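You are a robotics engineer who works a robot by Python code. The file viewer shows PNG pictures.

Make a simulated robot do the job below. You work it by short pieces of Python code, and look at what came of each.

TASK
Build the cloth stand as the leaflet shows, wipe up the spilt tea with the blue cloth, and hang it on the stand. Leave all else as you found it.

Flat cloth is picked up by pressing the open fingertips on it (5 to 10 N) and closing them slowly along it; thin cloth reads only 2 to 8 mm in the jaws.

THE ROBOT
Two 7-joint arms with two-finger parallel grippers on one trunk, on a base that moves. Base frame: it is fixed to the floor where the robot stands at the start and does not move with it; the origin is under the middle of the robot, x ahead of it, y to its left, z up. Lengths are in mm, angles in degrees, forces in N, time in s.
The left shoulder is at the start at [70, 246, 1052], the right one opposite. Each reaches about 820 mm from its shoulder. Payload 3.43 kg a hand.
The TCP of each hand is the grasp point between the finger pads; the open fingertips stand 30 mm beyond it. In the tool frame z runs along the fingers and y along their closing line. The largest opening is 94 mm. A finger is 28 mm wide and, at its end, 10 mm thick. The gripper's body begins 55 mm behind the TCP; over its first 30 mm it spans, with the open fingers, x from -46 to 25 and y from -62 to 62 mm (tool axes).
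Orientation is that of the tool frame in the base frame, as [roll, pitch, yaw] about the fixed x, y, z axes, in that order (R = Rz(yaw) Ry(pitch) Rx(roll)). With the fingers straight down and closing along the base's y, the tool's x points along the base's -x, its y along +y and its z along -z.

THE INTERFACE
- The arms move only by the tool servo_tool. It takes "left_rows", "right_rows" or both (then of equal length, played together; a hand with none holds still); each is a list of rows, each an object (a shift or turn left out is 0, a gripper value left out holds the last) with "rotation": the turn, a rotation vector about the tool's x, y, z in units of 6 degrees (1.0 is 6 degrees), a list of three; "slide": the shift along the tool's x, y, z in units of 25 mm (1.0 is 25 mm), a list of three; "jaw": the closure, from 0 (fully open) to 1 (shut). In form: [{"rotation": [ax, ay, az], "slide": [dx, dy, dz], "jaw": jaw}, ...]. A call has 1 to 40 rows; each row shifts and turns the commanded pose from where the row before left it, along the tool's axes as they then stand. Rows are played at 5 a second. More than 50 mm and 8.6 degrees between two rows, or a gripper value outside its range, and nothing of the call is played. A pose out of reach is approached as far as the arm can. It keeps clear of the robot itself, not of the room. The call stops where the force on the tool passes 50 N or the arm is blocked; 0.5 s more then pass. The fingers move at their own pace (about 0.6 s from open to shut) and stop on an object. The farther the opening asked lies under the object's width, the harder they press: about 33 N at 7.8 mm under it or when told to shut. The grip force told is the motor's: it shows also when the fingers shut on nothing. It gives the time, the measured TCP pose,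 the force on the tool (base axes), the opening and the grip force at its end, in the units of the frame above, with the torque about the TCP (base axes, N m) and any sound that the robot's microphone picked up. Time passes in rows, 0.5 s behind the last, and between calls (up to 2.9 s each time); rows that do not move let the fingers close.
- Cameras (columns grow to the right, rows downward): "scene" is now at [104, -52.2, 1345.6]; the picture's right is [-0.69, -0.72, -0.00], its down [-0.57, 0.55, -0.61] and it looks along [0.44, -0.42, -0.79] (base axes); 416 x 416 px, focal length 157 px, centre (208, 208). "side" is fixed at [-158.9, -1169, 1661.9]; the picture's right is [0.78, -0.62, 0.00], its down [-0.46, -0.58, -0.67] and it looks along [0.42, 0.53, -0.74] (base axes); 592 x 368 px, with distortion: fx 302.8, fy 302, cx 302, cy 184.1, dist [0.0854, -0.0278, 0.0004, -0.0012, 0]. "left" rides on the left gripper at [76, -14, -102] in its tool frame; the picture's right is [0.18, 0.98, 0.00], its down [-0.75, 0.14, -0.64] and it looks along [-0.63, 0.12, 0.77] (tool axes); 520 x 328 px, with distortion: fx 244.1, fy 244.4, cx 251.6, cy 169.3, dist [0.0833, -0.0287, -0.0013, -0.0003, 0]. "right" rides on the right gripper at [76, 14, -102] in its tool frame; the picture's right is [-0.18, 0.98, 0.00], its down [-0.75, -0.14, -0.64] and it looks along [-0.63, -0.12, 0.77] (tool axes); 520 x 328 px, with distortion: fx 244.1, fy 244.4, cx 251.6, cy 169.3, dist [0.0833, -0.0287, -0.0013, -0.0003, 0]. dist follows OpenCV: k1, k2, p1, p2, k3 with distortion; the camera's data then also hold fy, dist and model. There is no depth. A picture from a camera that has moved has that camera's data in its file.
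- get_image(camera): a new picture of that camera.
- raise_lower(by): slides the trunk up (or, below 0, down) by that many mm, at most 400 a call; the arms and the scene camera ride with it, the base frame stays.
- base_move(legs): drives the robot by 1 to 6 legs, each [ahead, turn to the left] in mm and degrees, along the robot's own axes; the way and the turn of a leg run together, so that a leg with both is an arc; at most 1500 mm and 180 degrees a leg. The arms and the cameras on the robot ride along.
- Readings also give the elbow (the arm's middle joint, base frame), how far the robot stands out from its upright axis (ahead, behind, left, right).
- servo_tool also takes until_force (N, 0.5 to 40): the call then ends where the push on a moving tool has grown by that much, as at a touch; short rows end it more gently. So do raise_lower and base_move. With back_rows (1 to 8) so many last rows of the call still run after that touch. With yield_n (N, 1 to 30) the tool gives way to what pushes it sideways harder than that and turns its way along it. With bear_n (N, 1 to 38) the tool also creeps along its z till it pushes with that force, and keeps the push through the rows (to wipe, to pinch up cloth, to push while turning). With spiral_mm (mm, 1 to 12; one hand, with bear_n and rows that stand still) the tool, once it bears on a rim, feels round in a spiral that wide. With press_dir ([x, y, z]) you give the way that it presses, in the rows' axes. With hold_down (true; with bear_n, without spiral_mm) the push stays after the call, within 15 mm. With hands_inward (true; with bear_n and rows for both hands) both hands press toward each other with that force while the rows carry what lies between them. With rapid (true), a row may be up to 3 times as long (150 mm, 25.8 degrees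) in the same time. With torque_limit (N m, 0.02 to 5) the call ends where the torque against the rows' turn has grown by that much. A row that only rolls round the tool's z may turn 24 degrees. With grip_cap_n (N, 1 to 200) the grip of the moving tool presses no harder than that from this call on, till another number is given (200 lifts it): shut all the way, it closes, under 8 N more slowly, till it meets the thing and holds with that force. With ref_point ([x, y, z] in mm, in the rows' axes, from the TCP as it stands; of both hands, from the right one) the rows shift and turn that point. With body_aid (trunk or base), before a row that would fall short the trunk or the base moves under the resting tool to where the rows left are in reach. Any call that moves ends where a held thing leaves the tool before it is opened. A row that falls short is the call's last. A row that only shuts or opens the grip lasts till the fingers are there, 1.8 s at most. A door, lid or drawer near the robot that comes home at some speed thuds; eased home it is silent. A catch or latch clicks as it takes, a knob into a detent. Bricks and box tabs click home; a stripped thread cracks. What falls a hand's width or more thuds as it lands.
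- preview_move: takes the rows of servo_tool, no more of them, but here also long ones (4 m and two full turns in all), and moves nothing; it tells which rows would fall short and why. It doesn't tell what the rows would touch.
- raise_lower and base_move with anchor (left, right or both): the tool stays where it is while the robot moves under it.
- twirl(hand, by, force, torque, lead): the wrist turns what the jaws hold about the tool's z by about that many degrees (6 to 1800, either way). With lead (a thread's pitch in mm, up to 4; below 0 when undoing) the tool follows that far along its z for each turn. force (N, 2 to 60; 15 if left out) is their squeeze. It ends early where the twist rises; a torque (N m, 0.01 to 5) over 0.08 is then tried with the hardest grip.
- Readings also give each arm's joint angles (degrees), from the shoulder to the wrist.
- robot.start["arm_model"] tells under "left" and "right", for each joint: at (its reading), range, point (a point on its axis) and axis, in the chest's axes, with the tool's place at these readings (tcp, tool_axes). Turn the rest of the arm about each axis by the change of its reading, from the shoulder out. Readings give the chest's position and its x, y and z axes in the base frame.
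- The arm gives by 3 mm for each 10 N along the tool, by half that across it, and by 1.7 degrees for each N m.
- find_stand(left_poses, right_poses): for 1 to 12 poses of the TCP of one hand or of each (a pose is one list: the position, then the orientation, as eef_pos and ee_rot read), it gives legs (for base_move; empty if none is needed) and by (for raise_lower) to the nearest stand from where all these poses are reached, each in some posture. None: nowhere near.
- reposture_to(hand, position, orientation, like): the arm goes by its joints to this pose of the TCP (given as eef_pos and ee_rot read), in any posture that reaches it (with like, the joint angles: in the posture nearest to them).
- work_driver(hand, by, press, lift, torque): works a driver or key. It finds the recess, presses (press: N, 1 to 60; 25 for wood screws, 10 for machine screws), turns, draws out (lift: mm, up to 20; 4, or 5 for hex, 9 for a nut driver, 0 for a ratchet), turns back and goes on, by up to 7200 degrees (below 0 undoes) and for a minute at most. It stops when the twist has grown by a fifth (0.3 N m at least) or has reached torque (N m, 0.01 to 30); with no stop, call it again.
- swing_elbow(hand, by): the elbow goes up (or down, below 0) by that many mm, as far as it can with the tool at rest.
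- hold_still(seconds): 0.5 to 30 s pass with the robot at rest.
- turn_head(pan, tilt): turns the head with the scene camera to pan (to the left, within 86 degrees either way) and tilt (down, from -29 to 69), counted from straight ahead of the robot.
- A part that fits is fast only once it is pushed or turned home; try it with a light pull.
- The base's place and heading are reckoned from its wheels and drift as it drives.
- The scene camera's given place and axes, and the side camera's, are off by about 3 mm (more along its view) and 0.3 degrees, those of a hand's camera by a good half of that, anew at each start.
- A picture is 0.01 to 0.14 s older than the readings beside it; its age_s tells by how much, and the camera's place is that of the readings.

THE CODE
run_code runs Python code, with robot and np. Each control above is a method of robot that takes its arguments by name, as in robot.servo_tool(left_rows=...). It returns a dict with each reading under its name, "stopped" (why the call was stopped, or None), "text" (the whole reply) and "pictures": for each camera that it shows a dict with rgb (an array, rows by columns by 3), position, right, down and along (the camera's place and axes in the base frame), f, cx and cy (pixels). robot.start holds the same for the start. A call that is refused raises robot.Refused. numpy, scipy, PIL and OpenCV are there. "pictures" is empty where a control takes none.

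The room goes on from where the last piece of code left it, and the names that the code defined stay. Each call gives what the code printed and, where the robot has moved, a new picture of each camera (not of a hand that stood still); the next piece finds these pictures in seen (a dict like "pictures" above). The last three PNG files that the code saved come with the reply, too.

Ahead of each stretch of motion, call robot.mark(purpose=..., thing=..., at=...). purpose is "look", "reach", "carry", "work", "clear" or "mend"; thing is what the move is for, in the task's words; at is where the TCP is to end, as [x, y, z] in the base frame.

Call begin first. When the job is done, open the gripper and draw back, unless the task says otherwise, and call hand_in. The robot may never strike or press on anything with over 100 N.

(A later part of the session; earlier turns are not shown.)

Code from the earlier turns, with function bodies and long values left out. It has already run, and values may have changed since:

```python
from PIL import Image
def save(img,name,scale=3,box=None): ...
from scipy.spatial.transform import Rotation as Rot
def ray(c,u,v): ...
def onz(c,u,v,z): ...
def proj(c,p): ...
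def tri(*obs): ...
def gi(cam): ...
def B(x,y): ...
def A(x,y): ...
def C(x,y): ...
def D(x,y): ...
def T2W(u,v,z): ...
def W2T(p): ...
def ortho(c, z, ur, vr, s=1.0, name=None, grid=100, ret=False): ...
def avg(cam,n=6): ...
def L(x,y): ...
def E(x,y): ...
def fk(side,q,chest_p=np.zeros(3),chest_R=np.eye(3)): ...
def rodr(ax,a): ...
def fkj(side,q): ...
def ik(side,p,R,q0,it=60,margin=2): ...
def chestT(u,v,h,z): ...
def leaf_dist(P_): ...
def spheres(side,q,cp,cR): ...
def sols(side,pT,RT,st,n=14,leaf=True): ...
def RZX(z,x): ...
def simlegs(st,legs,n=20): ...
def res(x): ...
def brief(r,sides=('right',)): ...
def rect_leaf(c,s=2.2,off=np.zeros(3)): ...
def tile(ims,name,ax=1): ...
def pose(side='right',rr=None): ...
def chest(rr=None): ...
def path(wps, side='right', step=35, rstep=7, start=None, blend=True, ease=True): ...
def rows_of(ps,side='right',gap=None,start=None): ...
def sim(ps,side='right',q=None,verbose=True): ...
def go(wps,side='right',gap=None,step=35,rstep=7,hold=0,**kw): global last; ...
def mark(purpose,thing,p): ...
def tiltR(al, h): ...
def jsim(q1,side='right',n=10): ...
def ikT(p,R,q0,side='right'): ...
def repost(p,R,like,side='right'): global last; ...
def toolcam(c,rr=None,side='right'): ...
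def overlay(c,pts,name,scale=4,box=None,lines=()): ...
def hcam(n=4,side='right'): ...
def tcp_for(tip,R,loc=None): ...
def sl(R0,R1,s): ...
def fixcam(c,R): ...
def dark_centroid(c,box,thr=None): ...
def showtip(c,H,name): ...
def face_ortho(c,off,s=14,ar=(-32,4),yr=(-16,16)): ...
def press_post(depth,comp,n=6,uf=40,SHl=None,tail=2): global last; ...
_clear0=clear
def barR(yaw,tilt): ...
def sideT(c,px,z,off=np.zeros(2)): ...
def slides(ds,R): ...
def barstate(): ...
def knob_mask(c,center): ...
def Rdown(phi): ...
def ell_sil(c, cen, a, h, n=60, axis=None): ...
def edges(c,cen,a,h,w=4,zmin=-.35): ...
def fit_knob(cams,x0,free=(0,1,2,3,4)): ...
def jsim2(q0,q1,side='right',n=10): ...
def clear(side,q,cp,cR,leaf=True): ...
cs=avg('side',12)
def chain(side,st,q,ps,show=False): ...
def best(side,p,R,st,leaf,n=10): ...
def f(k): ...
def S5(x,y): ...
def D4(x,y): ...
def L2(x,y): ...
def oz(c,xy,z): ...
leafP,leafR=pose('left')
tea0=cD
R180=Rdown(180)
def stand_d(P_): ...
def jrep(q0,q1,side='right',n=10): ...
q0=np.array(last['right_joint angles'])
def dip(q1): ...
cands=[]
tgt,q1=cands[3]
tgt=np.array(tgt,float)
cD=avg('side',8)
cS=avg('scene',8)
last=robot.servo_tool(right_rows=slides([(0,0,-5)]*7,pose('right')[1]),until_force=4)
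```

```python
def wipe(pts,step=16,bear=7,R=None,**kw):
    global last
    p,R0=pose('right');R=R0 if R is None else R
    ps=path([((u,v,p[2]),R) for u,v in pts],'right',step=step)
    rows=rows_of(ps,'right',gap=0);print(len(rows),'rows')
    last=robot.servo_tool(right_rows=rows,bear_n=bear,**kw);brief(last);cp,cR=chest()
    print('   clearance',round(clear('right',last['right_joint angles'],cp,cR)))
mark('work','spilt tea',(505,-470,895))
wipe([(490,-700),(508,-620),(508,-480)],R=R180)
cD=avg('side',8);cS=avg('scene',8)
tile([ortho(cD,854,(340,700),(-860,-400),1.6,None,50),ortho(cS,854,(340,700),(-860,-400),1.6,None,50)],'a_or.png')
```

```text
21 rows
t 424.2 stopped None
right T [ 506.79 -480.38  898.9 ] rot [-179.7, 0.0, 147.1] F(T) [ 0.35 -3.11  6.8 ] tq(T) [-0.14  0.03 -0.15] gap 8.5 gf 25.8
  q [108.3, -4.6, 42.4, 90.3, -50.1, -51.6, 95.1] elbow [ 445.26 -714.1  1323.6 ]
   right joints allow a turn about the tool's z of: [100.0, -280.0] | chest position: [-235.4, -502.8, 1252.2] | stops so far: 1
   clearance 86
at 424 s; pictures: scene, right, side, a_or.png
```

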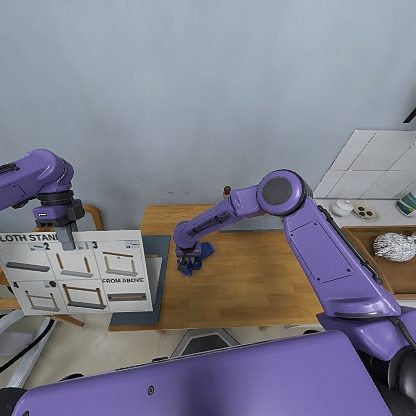

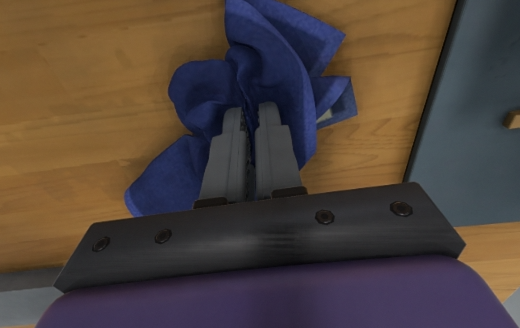

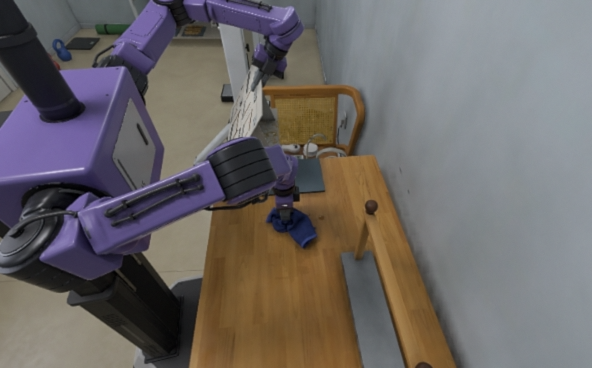

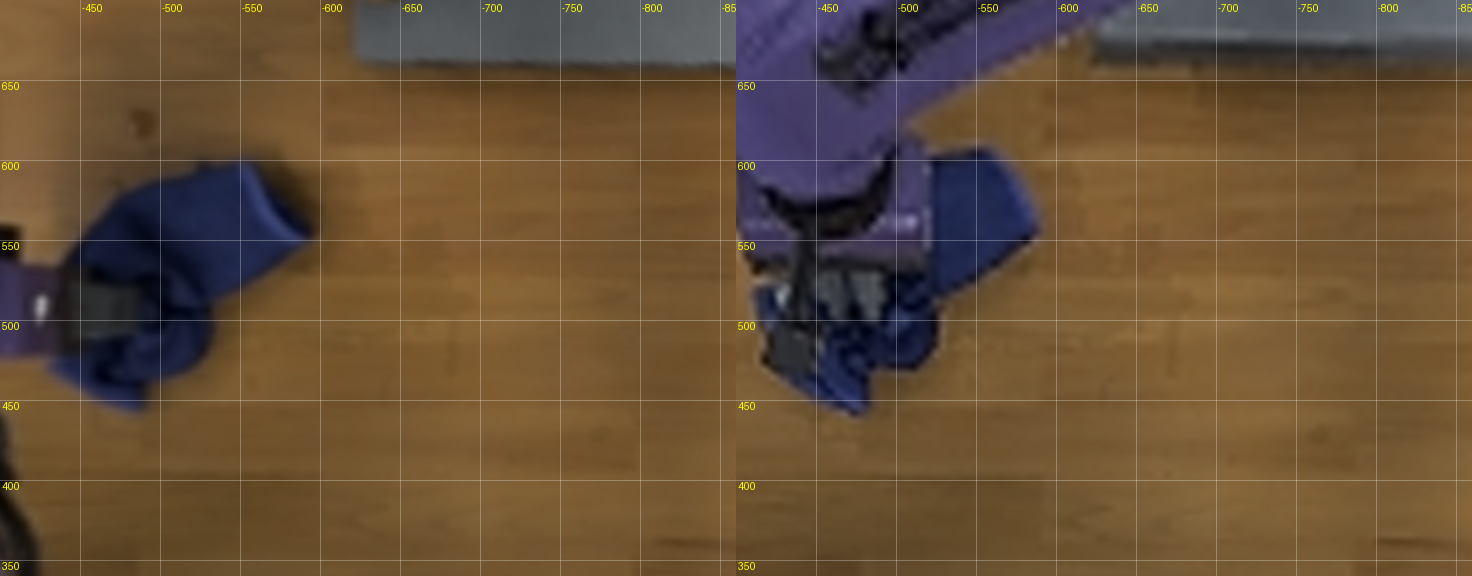

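```python
mark('work','spilt tea',(545,-700,897))
pts=[(580,-465),(630,-470),(618,-520),(572,-590),(548,-700)]
p=pose('right')[0]
ps=path([((u,v,p[2]),R180) for u,v in pts],'right',step=16);q=np.array(last['right_joint angles']);cp,cR=chest();m=[]
for pp,RR in ps:
    q=ik('right',cR.T@(pp-cp),cR.T@RR,q);S=spheres('right',q,cp,cR);m.append(round((stand_d(S[:,:3])-S[:,3]).min()))
print(m,q.round())
wipe(pts,R=R180)
cD=avg('side',8);cS=avg('scene',8)
tile([ortho(cD,854,(340,700),(-860,-400),1.6,None,50),ortho(cS,854,(340,700),(-860,-400),1.6,None,50)],'a_or.png')
cR_=avg('right',8);save(cR_['rgb'],'a_right.png',2.5,(0,0,520,240))
```

```text
[168, 159, 150, 141, 133, 124, 115, 106, 97, 89, 79, 70, 66, 64, 63, 63, 65, 65, 64, 64, 66, 70, 75, 80, 81] [116.  29.  29. 107. -64. -46.  77.]
25 rows
t 429.8 stopped None
right T [ 548.37 -696.98  898.9 ] rot [179.8, 0.1, 147.1] F(T) [1.79 3.67 7.5 ] tq(T) [ 0.15  0.01 -0.08] gap 8.4 gf 26.4
  q [119.0, 21.8, 22.9, 107.1, -57.1, -38.4, 71.6] elbow [ 433.07 -857.82 1359.1 ]
   right joints allow a turn about the tool's z of: [180.0, -260.0] | chest position: [-235.2, -501.6, 1251.6] | stops so far: 1
   clearance 83
at 430 s; pictures: scene, right, side, a_or.png, a_right.png
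```

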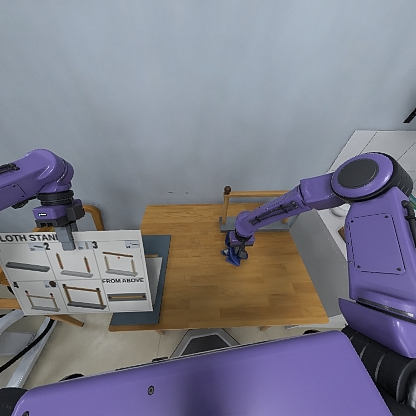

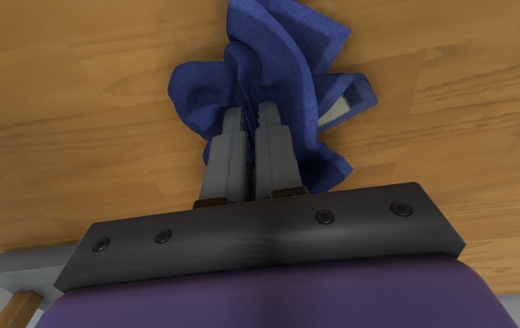

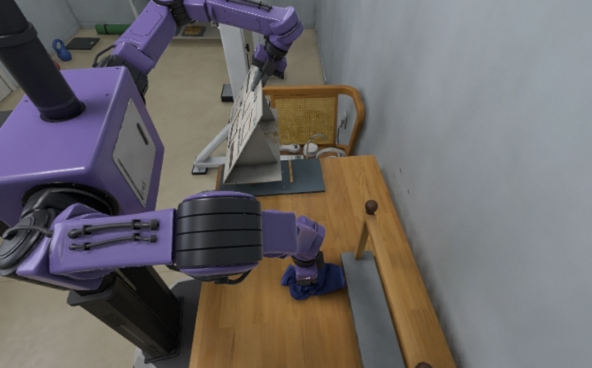

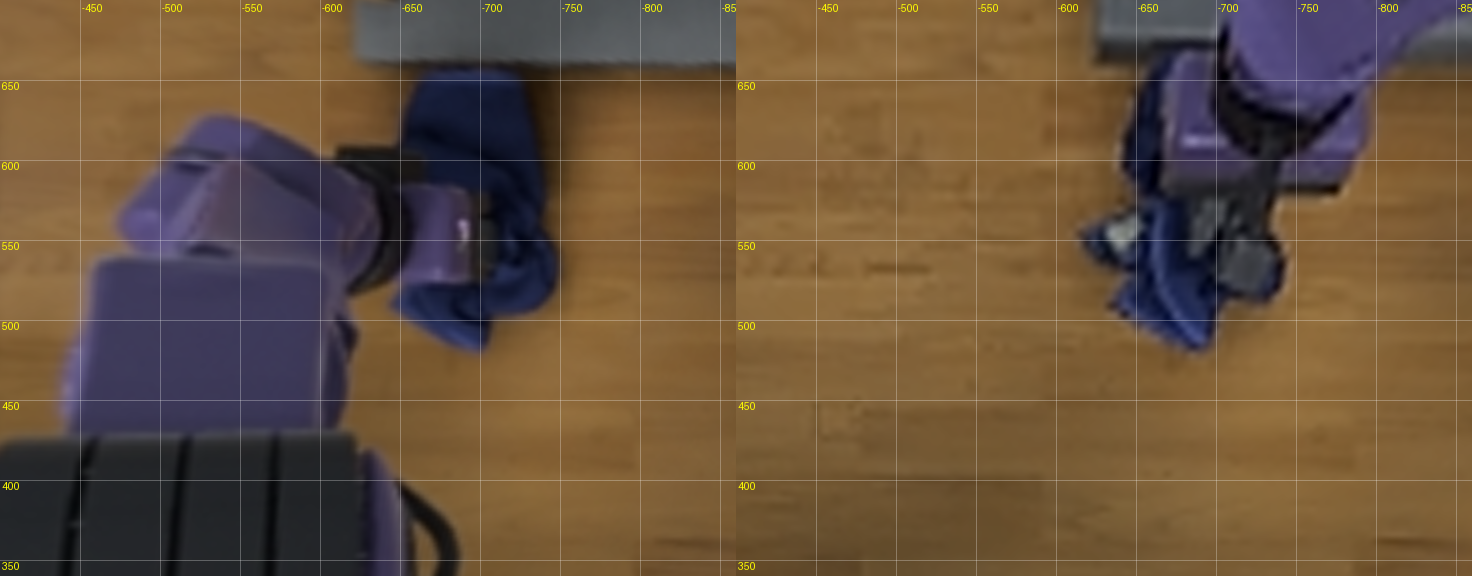

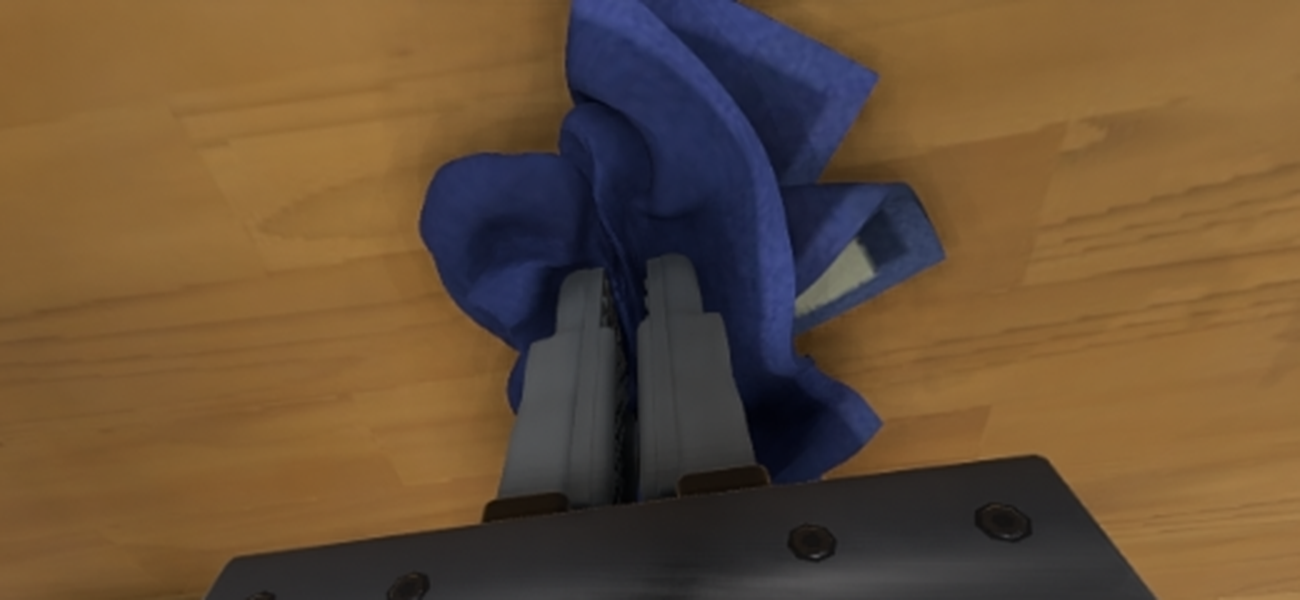

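```python
cL=avg('left',8);save(cL['rgb'],'a_left.png',4,(230,0,520,220))
save(cD['rgb'],'a_side.png',8,(210,60,310,200))
pL,RLn=pose('left');print(pL,RLn,last['left_finger_gap'])
```

```text
[ 452.1  -164.63 1160.9 ] [[ 0.    0.86 -0.51]
 [ 1.   -0.    0.  ]
 [ 0.   -0.51 -0.86]] 7.2
at 430 s; pictures: a_left.png, a_side.png
```

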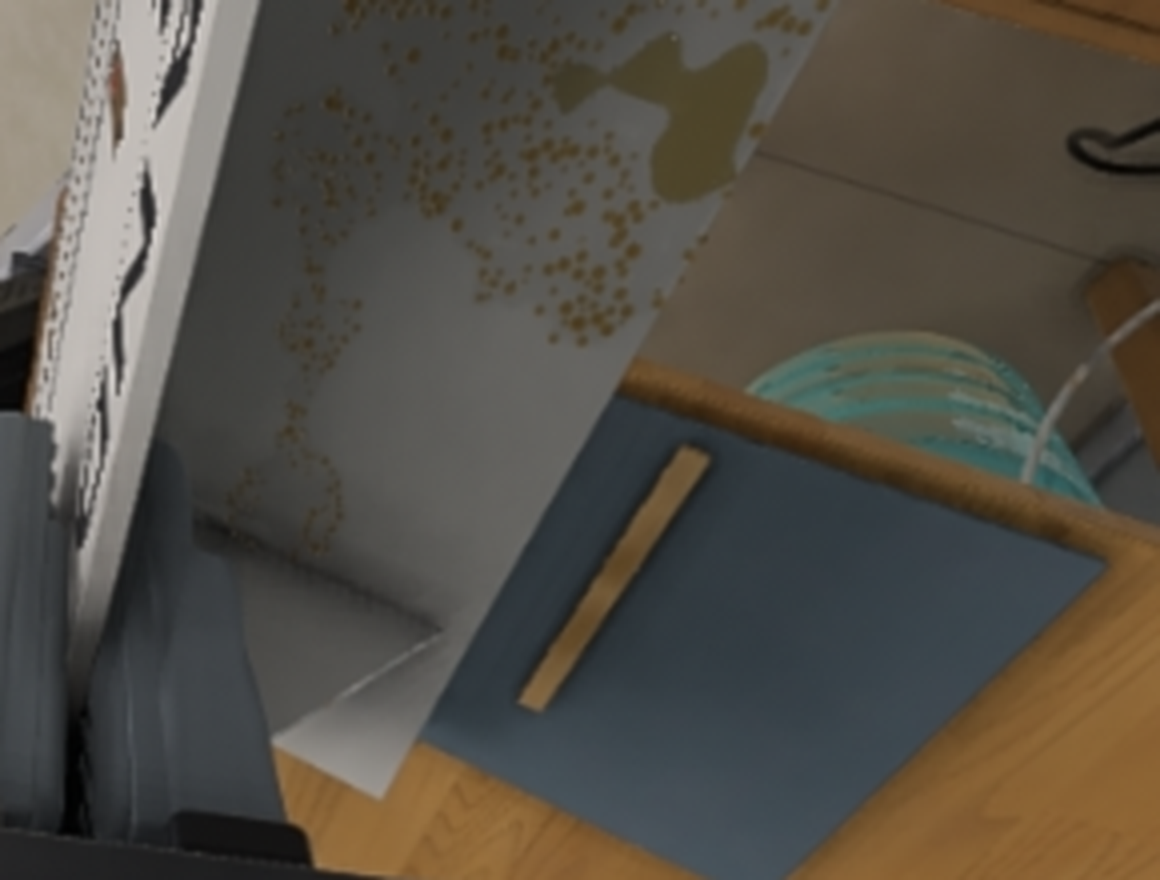

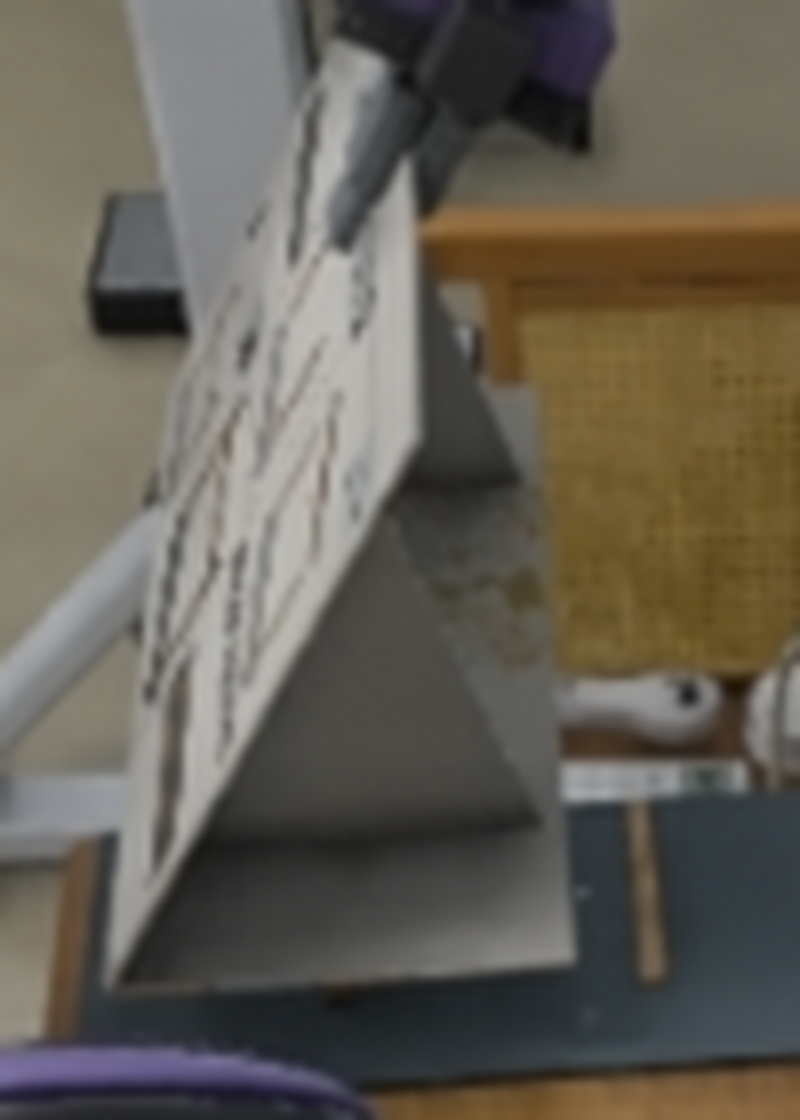

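```python
cD=avg('side',16);cS=avg('scene',16)
tile([ortho(c,857.5,(400,700),(-480,-190),2.5,None,50) for c in (cs,tea0)],'a_or.png')
tile([ortho(c,857.5,(400,700),(-480,-190),2.5,None,50) for c in (cD,cS)],'a_or2.png')
ortho(avg('left',12),857.5,(400,700),(-480,-190),3,'a_left.png',50)
```

```text
at 430 s; pictures: a_or.png, a_or2.png, a_left.png
```

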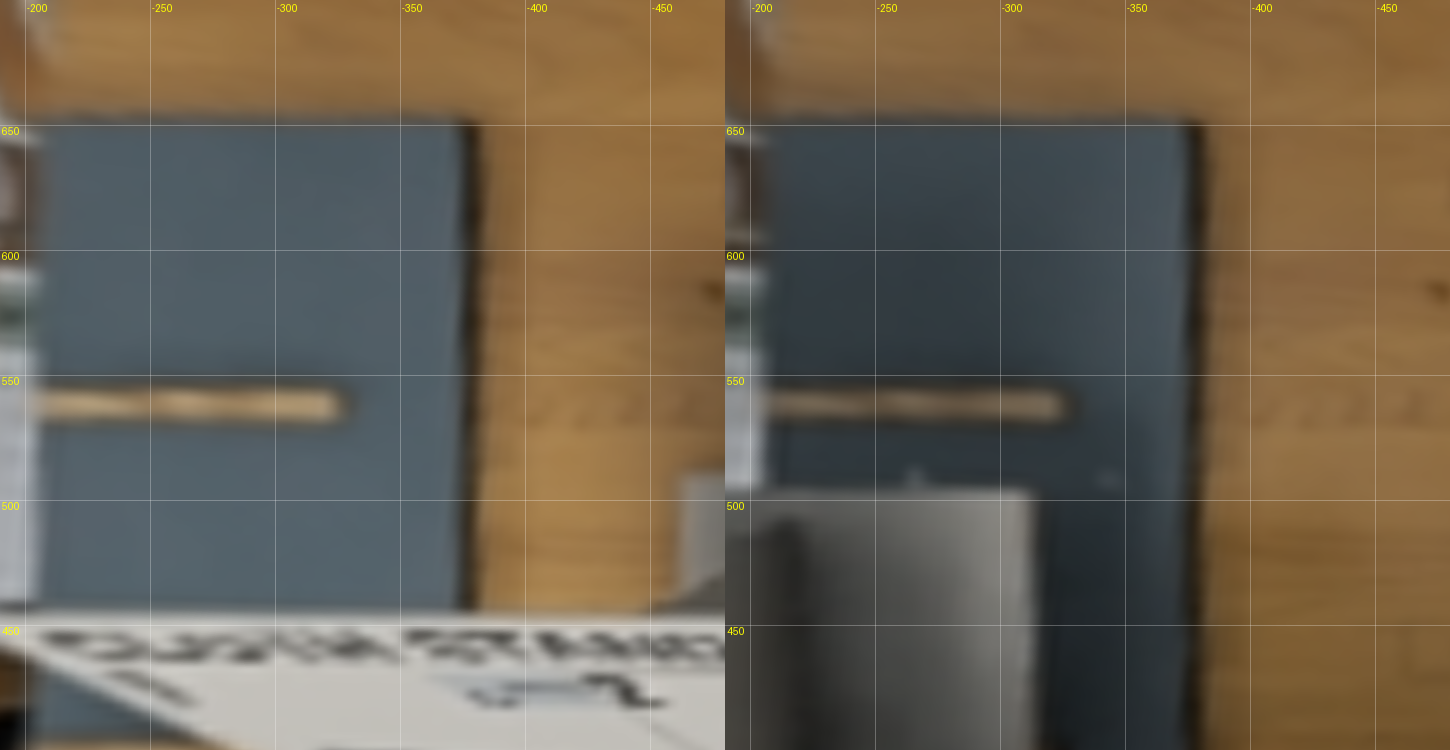

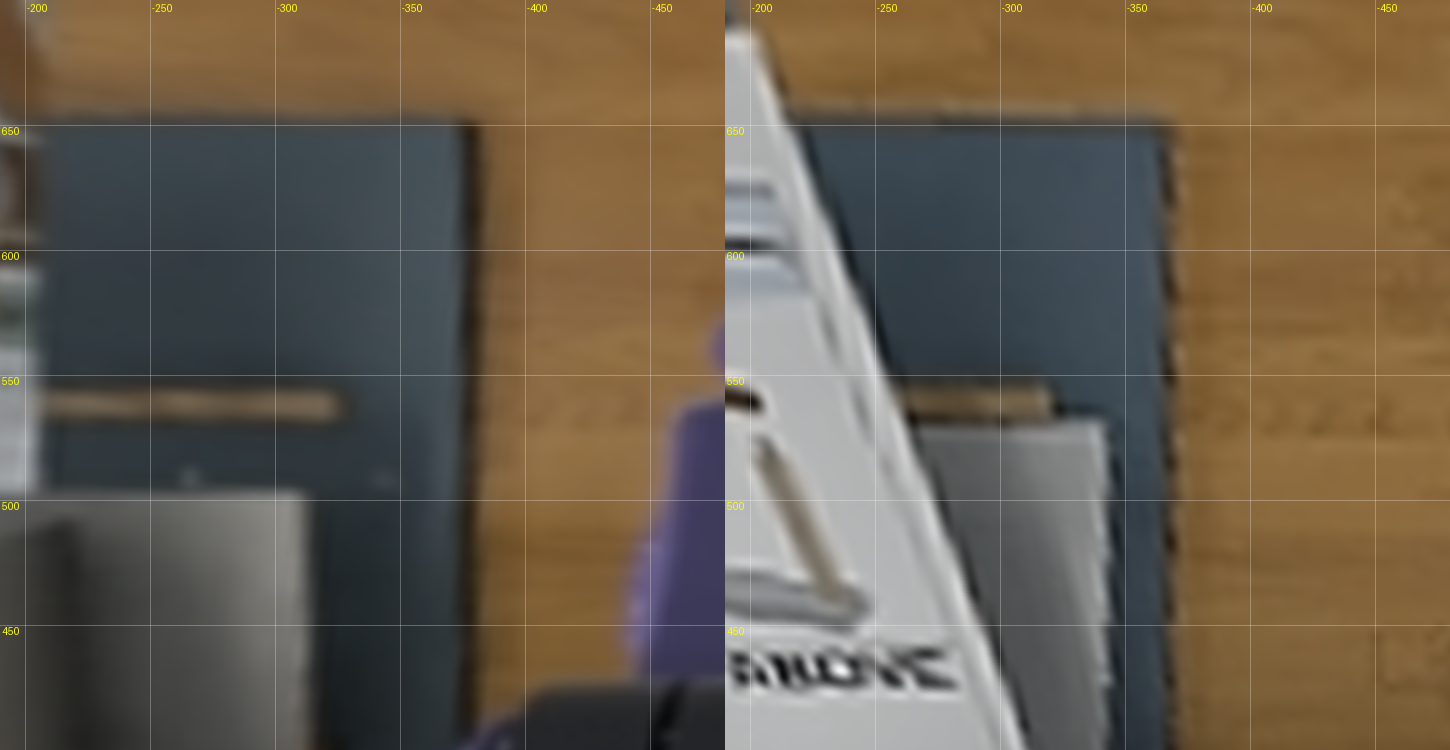

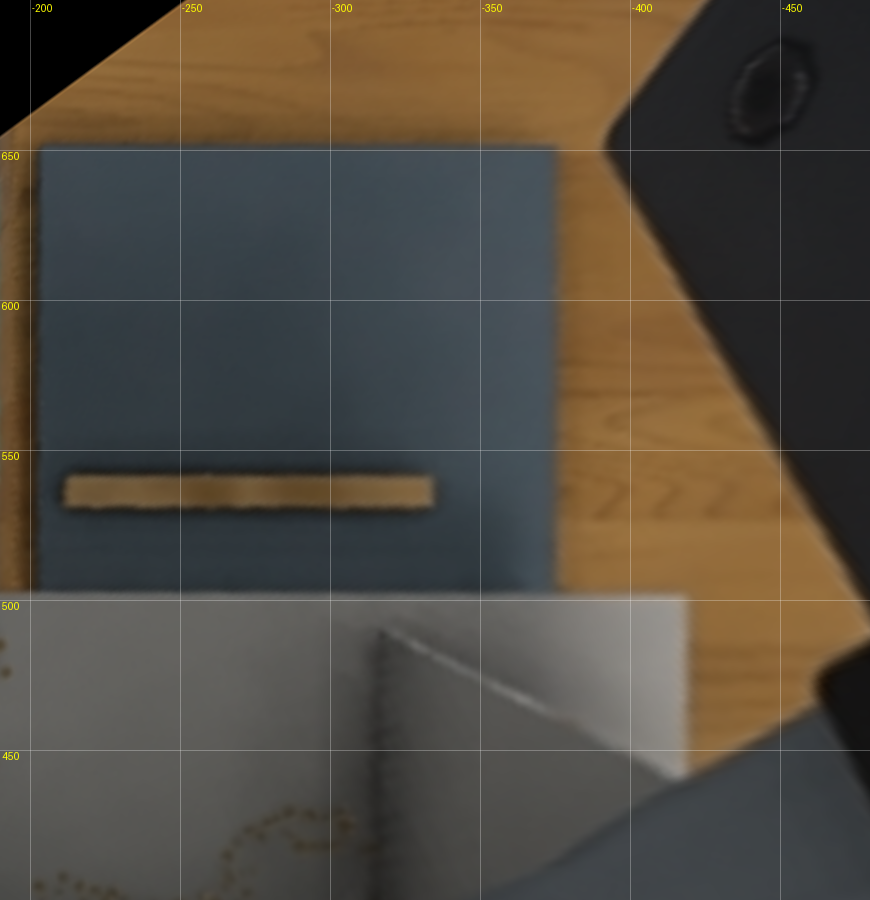

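```python
def onv(c,x,y,v):
    o,d=ray(c,x,y);o=W2T(o);d=W2T(d);return o+d*(v-o[1])/d[1]
D8=lambda x,y:(210+x/8-.5,60+y/8-.5)
print('rib apex',onv(cD,*D8(392,505),-290.6)-pL,'rib foot',onv(cD,*D8(540,824),-290.6)-pL,'foot rear',onv(cD,*D8(577,960),-374.6)-pL,'fold',onv(cD,*D8(108,988),-374.6)-pL,'top',onv(cD,*D8(420,445),-374.6)-pL)
# leaflet cloud relative to the grasp (table axes as it stood)
LC=[]
for b in np.linspace(-210,210,22):
    for s in np.linspace(0,1,16):LC.append([-140+150*s,b,-243+260*s])
NB=len(LC)
for b in (-126,126):
    for s in np.linspace(0,1,14):
        for t in np.linspace(0,1,8):LC.append(np.array([-140,b,-243])*(1-t)+t*(np.array([42,b,-243])*(1-s)+s*np.array([-20,b,-35])))
LC=np.array(LC)
Rz=lambda a:Rot.from_euler('z',a,degrees=True).as_matrix()
def leafcloud(p,R): return p+LC@(R@leafR.T).T
def chest_d(P_):
    cp,cR=chest();Lc=(P_-cp)@cR;return np.linalg.norm(np.maximum(np.abs(Lc-[43,0,-40])-[79,162,115],0),axis=1).min()
def arm_d(side,q,P_,k=None):
    cp,cR=chest();S=spheres(side,q,cp,cR)[:k];return (np.linalg.norm(S[:,None,:3]-P_[None],axis=2)-S[:,None,3]).min()
Rq=Rz(-90)@leafR;Pq=np.array([490,-535,1097.2])
wpsL=[((490,-400,1160),Rz(-55)@leafR),(Pq+[0,0,35],Rq),(Pq,Rq)]
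ps=path(wpsL,'left',step=28,rstep=5.5)
q=np.array(last['left_joint angles']);cp,cR=chest()
qRw=ikT((430,-830,1040),R180,last['right_joint angles'])
for p,R in ps:
    q=ik('left',cR.T@(p-cp),cR.T@R,q);C=leafcloud(p,R)
    print(p.round(),q.round(),'chest',round(chest_d(C)),'Larm',round(arm_d('left',q,C,17)),'Rarm',round(arm_d('right',qRw,C)),'stand',round(stand_d(C).min()),'vmax',round(C[:,1].max()))
print(robot.preview_move(left_rows=rows_of(ps,'left'))['text']);qLq=q
```

```text
rib apex [  -5.68 -125.97  -61.85] rib foot [  40.05 -125.97 -234.55] foot rear [  51.77 -209.97 -233.99] fold [-138.64 -209.97 -230.79] top [  12.36 -209.97   22.54]
[ 454. -176. 1161.] [ 128.   57.   54.   99.    2. -147.   -4.] chest 194 Larm 107 Rarm 375 stand 354 vmax 41
[ 458. -199. 1161.] [ 126.   54.   56.  100.    1. -146.   -6.] chest 180 Larm 109 Rarm 355 stand 350 vmax 29
[ 461. -222. 1161.] [ 125.   51.   59.  101.    0. -145.   -8.] chest 167 Larm 109 Rarm 336 stand 349 vmax 15
[ 465. -246. 1161.] [ 123.   47.   61.  101.   -1. -144.  -10.] chest 154 Larm 110 Rarm 319 stand 348 vmax -1
[ 469. -269. 1161.] [ 121.   44.   63.  101.   -1. -144.  -12.] chest 143 Larm 111 Rarm 304 stand 337 vmax -19
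[ 473. -292. 1160.] [ 120.   40.   66.  101.   -2. -144.  -13.] chest 133 Larm 111 Rarm 292 stand 329 vmax -40
[ 476. -315. 1160.] [ 118.   36.   68.  100.   -2. -144.  -15.] chest 124 Larm 111 Rarm 282 stand 322 vmax -62
[ 480. -338. 1160.] [ 117.   32.   70.   99.   -3. -145.  -17.] chest 115 Larm 111 Rarm 274 stand 317 vmax -87
[ 484. -361. 1160.] [ 116.   28.   72.   97.   -3. -145.  -19.] chest 109 Larm 111 Rarm 268 stand 314 vmax -115
[ 487. -384. 1160.] [ 115.   23.   73.   96.   -4. -146.  -21.] chest 103 Larm 111 Rarm 260 stand 309 vmax -144
[ 490. -407. 1158.] [ 113.   20.   75.   94.   -5. -147.  -23.] chest 98 Larm 111 Rarm 250 stand 274 vmax -174
[ 490. -428. 1154.] [ 112.   16.   77.   93.   -6. -148.  -24.] chest 94 Larm 111 Rarm 242 stand 242 vmax -206
[ 490. -448. 1150.] [ 110.   12.   79.   92.   -8. -149.  -26.] chest 89 Larm 110 Rarm 237 stand 210 vmax -239
[ 490. -469. 1146.] [ 109.    9.   80.   91.  -10. -150.  -28.] chest 86 Larm 110 Rarm 233 stand 179 vmax -274
[ 490. -490. 1142.] [ 107.    5.   82.   89.  -11. -152.  -30.] chest 84 Larm 109 Rarm 230 stand 150 vmax -310
[ 490. -511. 1137.] [ 105.    2.   83.   87.  -13. -153.  -32.] chest 84 Larm 108 Rarm 229 stand 124 vmax -348
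[ 490. -527. 1129.] [ 103.   -1.   85.   86.  -16. -155.  -34.] chest 82 Larm 106 Rarm 223 stand 104 vmax -384
[ 490. -535. 1110.] [  99.   -2.   85.   85.  -20. -155.  -34.] chest 81 Larm 106 Rarm 214 stand 91 vmax -395
[ 490. -535. 1097.] [  97.   -2.   85.   86.  -22. -155.  -34.] chest 81 Larm 106 Rarm 214 stand 87 vmax -395
every row is in reach
at 430 s; pictures: scene, side
```

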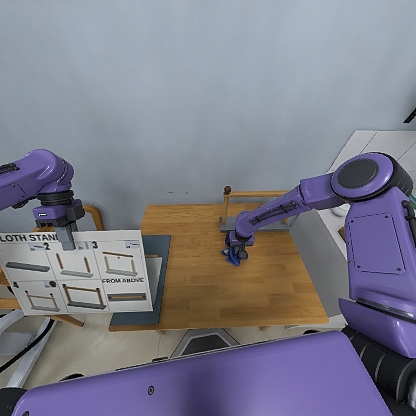

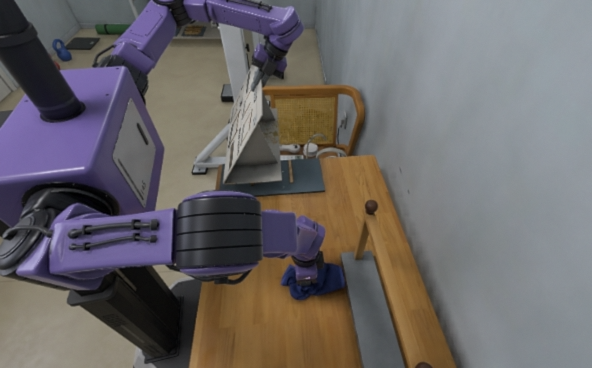

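```python
Pq=np.array([475,-535,1097.2])
LC=[]
for b in np.linspace(-210,210,60):
    for s in np.linspace(0,1,40):LC.append([-140+150*s,b,-243+260*s])
NB=len(LC)
for b in (-126,126):
    for s in np.linspace(0,1,30):
        for t in np.linspace(0,1,24):LC.append(np.array([-140,b,-243])*(1-t)+t*(np.array([42,b,-243])*(1-s)+s*np.array([-8,b,-60])))
LC=np.array(LC);Cq=leafcloud(Pq,Rq)
BOX=[((-14,-24,-55),(14,24,30)),((-46,-62,-85),(25,62,-55)),((-46,-62,-125),(35,62,-85)),((50,-8,-130),(102,36,-82)),((25,0,-160),(90,28,-110))]
def hand_d(p,R,P_):
    Lp=(P_-p)@R
    return min(np.linalg.norm(np.maximum(np.maximum(np.array(a)-Lp,Lp-np.array(b)),0),axis=1).min() for a,b in BOX)
def hand_low(p,R): return min((p+R@np.array([x,y,z]))[2] for a,b in BOX[1:] for x in (a[0],b[0]) for y in (a[1],b[1]) for z in (a[2],b[2]))-854
def Rfoot(t): return RZX((0,np.sin(np.radians(t)),-np.cos(np.radians(t))),(-1,0,0))
def tcp_foot(a,b,h,R): return np.array([Pq[0]+b,-395-a,854+h])-30*R[:,2]
def both_d(qr,ql):
    cp,cR=chest();A=spheres('right',qr,cp,cR)[3:];B=spheres('left',ql,cp,cR)[3:]
    return (np.linalg.norm(A[:,None,:3]-B[None,:,:3],axis=2)-A[:,None,3]-B[None,:,3]).min()
qLq=ikT(Pq,Rq,qLq,'left')
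for t in (40,45):
    Rf=Rfoot(t);q=qRw.copy();print('tilt',t)
    for a,b,h in [(300,30,90),(230,60,50),(160,62,18),(85,62,18),(85,0,18),(90,-40,18),(110,-70,18),(150,-60,18),(160,0,18)]:
        p=tcp_foot(a,b,h,Rf);q=ikT(p,Rf,q);cp,cR=chest();S=spheres('right',q,cp,cR)
        print((a,b,h),p.round(),q.round(),'board',round(hand_d(p,Rf,Cq[:NB])),'ribs',round(hand_d(p,Rf,Cq[NB:])),'arm',round(arm_d('right',q,Cq,21)),'low',round(hand_low(p,Rf)),'stand',round((stand_d(S[:,:3])-S[:,3]).min()),'L',round(both_d(q,qLq)))
```

```text
tilt 40
(300, 30, 90) [ 505. -714.  967.] [135.  54.  10. 120.  -9. -29.  -0.] board 170 ribs 149 arm 199 low 115 stand 126 L 100
(230, 60, 50) [ 535. -644.  927.] [115.  43.  27. 111.  -7. -21.   0.] board 128 ribs 69 arm 134 low 75 stand 94 L 94
(160, 62, 18) [ 537. -574.  895.] [105.  32.  34. 104.  -6. -14.   1.] board 83 ribs 26 arm 66 low 43 stand 95 L 59
(85, 62, 18) [ 537. -499.  895.] [102.  19.  38.  99.  -3. -10.   6.] board 19 ribs 18 arm 22 low 43 stand 91 L 19
(85, 0, 18) [ 475. -499.  895.] [104.  20.  36. 111.  -6.   2.   3.] board 19 ribs 24 arm 41 low 43 stand 153 L 1
(90, -40, 18) [ 435. -504.  895.] [105.  20.  35. 118.  -8.  10.   1.] board 23 ribs 0 arm 44 low 43 stand 192 L 6
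(110, -70, 18) [ 405. -524.  895.] [105.  23.  33. 125. -11.  15.  -2.] board 40 ribs 7 arm 25 low 43 stand 212 L 28
(150, -60, 18) [ 415. -564.  895.] [107.  32.  30. 126. -14.  10.  -3.] board 75 ribs 42 arm 59 low 43 stand 213 L 44
(160, 0, 18) [ 475. -574.  895.] [107.  33.  31. 117. -12.  -3.   0.] board 83 ribs 60 arm 106 low 43 stand 156 L 42
tilt 45
(300, 30, 90) [ 505. -716.  965.] [132.  60.  12. 119.  -9. -32.  -3.] board 179 ribs 150 arm 209 low 106 stand 125 L 109
(230, 60, 50) [ 535. -646.  925.] [110.  49.  31. 109.  -5. -24.  -5.] board 136 ribs 70 arm 140 low 66 stand 95 L 106
(160, 62, 18) [ 537. -576.  893.] [ 99.  37.  39. 103.  -3. -16.  -6.] board 92 ribs 32 arm 71 low 34 stand 100 L 76
(85, 62, 18) [ 537. -501.  893.] [ 97.  25.  42.  98.  -1. -11.  -2.] board 27 ribs 18 arm 23 low 34 stand 90 L 39
(85, 0, 18) [ 475. -501.  893.] [ 98.  27.  41. 111.  -5.   1.  -6.] board 27 ribs 24 arm 53 low 34 stand 151 L 23
(90, -40, 18) [ 435. -506.  893.] [ 98.  28.  40. 118.  -7.   8.  -8.] board 31 ribs 0 arm 46 low 34 stand 191 L 28
(110, -70, 18) [ 405. -526.  893.] [ 98.  32.  38. 124. -11.  13. -11.] board 49 ribs 15 arm 29 low 34 stand 206 L 45
(150, -60, 18) [ 415. -566.  893.] [100.  40.  34. 125. -13.   7. -12.] board 83 ribs 44 arm 64 low 34 stand 215 L 62
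(160, 0, 18) [ 475. -576.  893.] [101.  40.  36. 116.  -9.  -5.  -8.] board 92 ribs 67 arm 114 low 34 stand 159 L 61
at 430 s; pictures: none, as the robot has not moved
```

```python
def swing(q,dz,side='right'):
    cp,cR=chest();t,R,pts,_=fkj(side,q);z0=(cR@pts[3])[2];q=np.array(q,float)
    for i in range(400):
        t1,R1,pts,axs=fkj(side,q);z=(cR@pts[3])[2]
        if abs(z-z0)>=abs(dz):break
        J=np.vstack([np.cross(axs,t1-pts).T/300,axs.T]);n=np.linalg.svd(J)[2][-1]
        z2=(cR@fkj(side,q+n*.5)[2][3])[2];q=q+n*np.sign((z2-z)*dz);q=ik(side,t,R,q)
    return q
def run_foot(q,p0,R0,Rf,abh,show=1):
    cp,cR=chest()
    for a,b,h in abh:
        p=tcp_foot(a,b,h,Rf)
        for pp,RR in path([(p,Rf)],'right',step=25,start=(p0,R0)):
            q=ik('right',cR.T@(pp-cp),cR.T@RR,q)
            if q is None: print('no ik');return
        p0,R0=p,Rf;S=spheres('right',q,cp,cR)
        print((a,b,h),q.round(),'elb',(cR@fkj('right',q)[2][3]+cp).round(),'board',round(hand_d(p,Rf,Cq[:NB])),'ribs',round(hand_d(p,Rf,Cq[NB:])),'arm',round(arm_d('right',q,Cq,21)),'stand',round((stand_d(S[:,:3])-S[:,3]).min()),'L',round(both_d(q,qLq)),'own',round(_clear0('right',q,cp,cR,False)))
    return q
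pk=np.array([430,-790,899.]);qk=sim(path([((460,-580,899),R180),((415,-570,899),R180),((410,-720,899),R180),(pk,R180)],'right',step=30),'right',None,False)
abh=[(300,30,90),(230,60,50),(160,62,18),(85,62,18),(85,-10,18),(115,-70,18),(160,-60,18),(160,60,18)]
for dz in (-80,-140):
    q=swing(qk,dz);print('swing',dz,qk.round(),q.round(),(chest()[1]@fkj('right',q)[2][3]+chest()[0]).round())
    run_foot(q,pk,R180,Rfoot(45),abh)
```

```text
swing -80 [130. -14. -11. 133. -86.  20.  86.] [128. -23. -14. 133. -87.  29.  87.] [ 390. -656. 1394.]
(300, 30, 90) [ 131.    6.  -15.  119. -123.   64.   86.] elb [ 411. -796. 1417.] board 179 ribs 150 arm 209 stand 125 L 78 own 105
(230, 60, 50) [ 122.   -0.   -6.  109. -113.   59.   91.] elb [ 433. -759. 1379.] board 136 ribs 70 arm 139 stand 96 L 19 own 65
(160, 62, 18) [ 115.   -7.    1.  103. -103.   53.   93.] elb [ 439. -723. 1349.] board 92 ribs 32 arm 71 stand 100 L -31 own 33
(85, 62, 18) [115. -14.   7.  98. -97.  47. 100.] elb [ 429. -682. 1342.] board 27 ribs 18 arm 24 stand 90 L -83 own 33
(85, -10, 18) [118. -14.  12. 112. -81.  45.  82.] elb [ 423. -682. 1357.] board 27 ribs 14 arm 52 stand 161 L -81 own 33
(115, -70, 18) [119. -13.  12. 125. -72.  51.  66.] elb [ 422. -686. 1362.] board 53 ribs 20 arm 32 stand 221 L -59 own 33
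(160, -60, 18) [119.  -8.   6. 126. -81.  54.  65.] elb [ 431. -714. 1363.] board 92 ribs 49 arm 72 stand 217 L -34 own 33
(160, 60, 18) [ 116.   -8.    0.  104. -102.   54.   92.] elb [ 437. -716. 1349.] board 92 ribs 33 arm 72 stand 102 L -36 own 33
swing -140 [130. -14. -11. 133. -86.  20.  86.] [128. -23. -14. 133. -87.  29.  87.] [ 390. -656. 1394.]
(300, 30, 90) [ 131.    6.  -15.  119. -123.   64.   86.] elb [ 411. -796. 1417.] board 179 ribs 150 arm 209 stand 125 L 78 own 105
(230, 60, 50) [ 122.   -0.   -6.  109. -113.   59.   91.] elb [ 433. -759. 1379.] board 136 ribs 70 arm 139 stand 96 L 19 own 65
(160, 62, 18) [ 115.   -7.    1.  103. -103.   53.   93.] elb [ 439. -723. 1349.] board 92 ribs 32 arm 71 stand 100 L -31 own 33
(85, 62, 18) [115. -14.   7.  98. -97.  47. 100.] elb [ 429. -682. 1342.] board 27 ribs 18 arm 24 stand 90 L -83 own 33
(85, -10, 18) [118. -14.  12. 112. -81.  45.  82.] elb [ 423. -682. 1357.] board 27 ribs 14 arm 52 stand 161 L -81 own 33
(115, -70, 18) [119. -13.  12. 125. -72.  51.  66.] elb [ 422. -686. 1362.] board 53 ribs 20 arm 32 stand 221 L -59 own 33
(160, -60, 18) [119.  -8.   6. 126. -81.  54.  65.] elb [ 431. -714. 1363.] board 92 ribs 49 arm 72 stand 217 L -34 own 33
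(160, 60, 18) [ 116.   -8.    0.  104. -102.   54.   92.] elb [ 437. -716. 1349.] board 92 ribs 33 arm 72 stand 102 L -36 own 33
at 430 s; pictures: none, as the robot has not moved
```

```python
qn=np.array(last['right_joint angles']);pn=pose('right')[0]
for dz in (-80,-130):
    q=swing(qn,dz);print('swing',dz,q.round(),(chest()[1]@fkj('right',q)[2][3]+chest()[0]).round())
    q=sim(path([((460,-590,899),R180),((418,-590,899),R180),((412,-720,899),R180),(pk,R180)],'right',step=30),'right',q,False);print(q.round(),(chest()[1]@fkj('right',q)[2][3]+chest()[0]).round())
    run_foot(q,pk,R180,Rfoot(45),abh)
```

```text
swing -80 [102.  42.  48. 107. -74. -64.  85.] [ 418. -939. 1281.]
[120.  68.  24. 133. -92. -65.  89.] [  317. -1036.  1287.]
(300, 30, 90) [110.  76.  41. 119. -38. -43.  24.] elb [  290. -1052.  1261.] board 179 ribs 150 arm 209 stand 125 L 109 own 105
(230, 60, 50) [ 98.  57.  47. 109. -33. -29.  19.] elb [ 372. -998. 1257.] board 136 ribs 70 arm 139 stand 96 L 105 own 65
(160, 62, 18) [ 92.  43.  50. 103. -34. -19.  20.] elb [ 417. -942. 1239.] board 92 ribs 32 arm 71 stand 100 L 77 own 33
(85, 62, 18) [ 92.  29.  49.  98. -33. -13.  26.] elb [ 448. -877. 1243.] board 27 ribs 18 arm 24 stand 90 L 43 own 33
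(85, -10, 18) [ 99.  26.  39. 112. -37.   3.  26.] elb [ 451. -864. 1273.] board 27 ribs 14 arm 54 stand 161 L 22 own 32
(115, -70, 18) [103.  27.  31. 125. -39.  16.  21.] elb [ 447. -872. 1289.] board 53 ribs 20 arm 32 stand 209 L 47 own 33
(160, -60, 18) [104.  39.  30. 126. -45.   8.  21.] elb [ 423. -929. 1282.] board 92 ribs 49 arm 72 stand 217 L 69 own 33
(160, 60, 18) [ 91.  44.  51. 104. -37. -20.  23.] elb [ 415. -945. 1236.] board 92 ribs 33 arm 72 stand 102 L 76 own 33
swing -130 [ 87.  49.  66. 107. -78. -77.  88.] [ 401. -964. 1229.]
[ 92.  78.  54. 133. -92. -78.  88.] [  285. -1054.  1238.]
(300, 30, 90) [ 90.  80.  63. 119. -44. -47.  30.] elb [  279. -1056.  1239.] board 179 ribs 150 arm 209 stand 125 L 109 own 105
(230, 60, 50) [ 85.  62.  63. 109. -47. -35.  31.] elb [  355. -1011.  1225.] board 136 ribs 70 arm 139 stand 96 L 105 own 65
(160, 62, 18) [ 82.  48.  62. 103. -52. -26.  36.] elb [ 402. -959. 1209.] board 92 ribs 32 arm 71 stand 100 L 77 own 33
(85, 62, 18) [ 85.  33.  58.  98. -56. -19.  46.] elb [ 439. -896. 1216.] board 27 ribs 18 arm 24 stand 90 L 43 own 33
(85, -10, 18) [102.  22.  36. 112. -65.   7.  56.] elb [ 454. -850. 1286.] board 27 ribs 14 arm 53 stand 161 L 19 own 32
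(115, -70, 18) [109.  16.  25. 124. -59.  24.  45.] elb [ 452. -823. 1320.] board 53 ribs 20 arm 33 stand 214 L 30 own 33
(160, -60, 18) [109.  29.  22. 126. -71.  18.  49.] elb [ 438. -886. 1313.] board 92 ribs 49 arm 72 stand 213 L 69 own 33
(160, 60, 18) [ 81.  49.  64. 104. -55. -26.  38.] elb [ 399. -962. 1204.] board 92 ribs 33 arm 72 stand 102 L 76 own 33
at 430 s; pictures: none, as the robot has not moved
```

```python
mark('work','spilt tea',(430,-800,899))
last=robot.swing_elbow(hand='right',by=-100);brief(last)
pts=[(470,-610),(420,-590),(410,-720),(430,-800)]
p=pose('right')[0]
qe=sim(path([((u,v,p[2]),R180) for u,v in pts],'right',step=30),'right',None,False);print(qe)
if qe is not None and qe[1]>40: wipe(pts,step=20,R=R180)
```

```text
t 431.3 stopped None
right T [ 548.32 -696.9   899.2 ] rot [179.9, 0.1, 147.1] F(T) [1.85 1.56 6.4 ] tq(T) [ 0.05 -0.02 -0.09] gap 8.4 gf 26.1
  q [95.8, 45.8, 55.4, 107.0, -76.0, -70.0, 86.8] elbow [ 411.17 -953.36 1260.3 ]
   chest position: [-235.1, -500.8, 1253.9] | stops so far: 1
[107.51  77.21  37.44 132.76 -92.62 -72.86  85.96]
21 rows
t 436.1 stopped None
right T [ 428.61 -800.27  897.5 ] rot [179.9, -0.1, 147.1] F(T) [0.19 2.27 5.9 ] tq(T) [ 0.12  0.04 -0.1 ] gap 8.4 gf 25.1
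  q [118.0, 72.9, 25.8, 133.0, -92.6, -67.7, 86.3] elbow [  301.64 -1047.99  1276.3 ]
   right joints allow a turn about the tool's z of: [80.0, -260.0] | chest position: [-235.0, -500.9, 1253.9] | stops so far: 1
   clearance 85
at 436 s; pictures: scene, right, side
```

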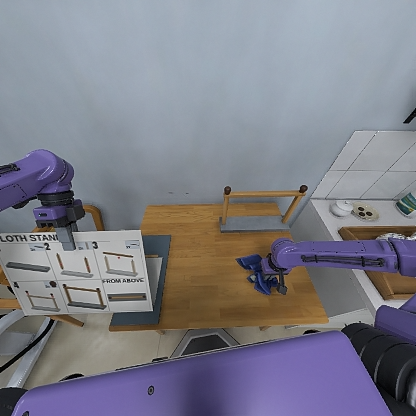

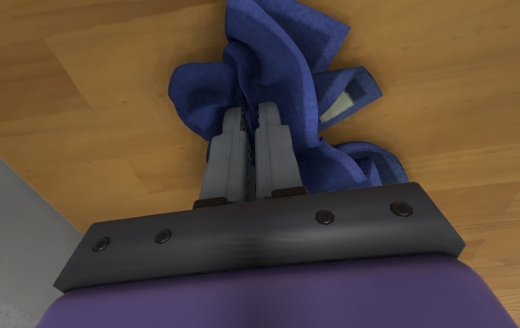

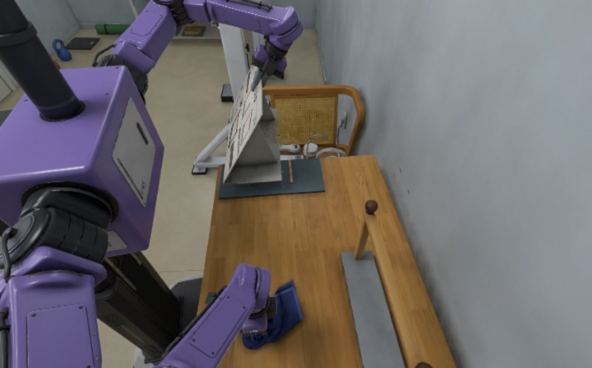

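```python
cD=avg('side',24);cS=avg('scene',24)
tile([ortho(c,854,(330,700),(-760,-380),2,None,50) for c in (tea0,cD)],'a_or.png')
ortho(cS,854,(330,700),(-760,-380),2.5,'a_or2.png',50)
cL=avg('left',8);save(cL['rgb'],'a_left.png',3,(230,0,520,220))
```

```text
at 436 s; pictures: a_or.png, a_or2.png, a_left.png
```

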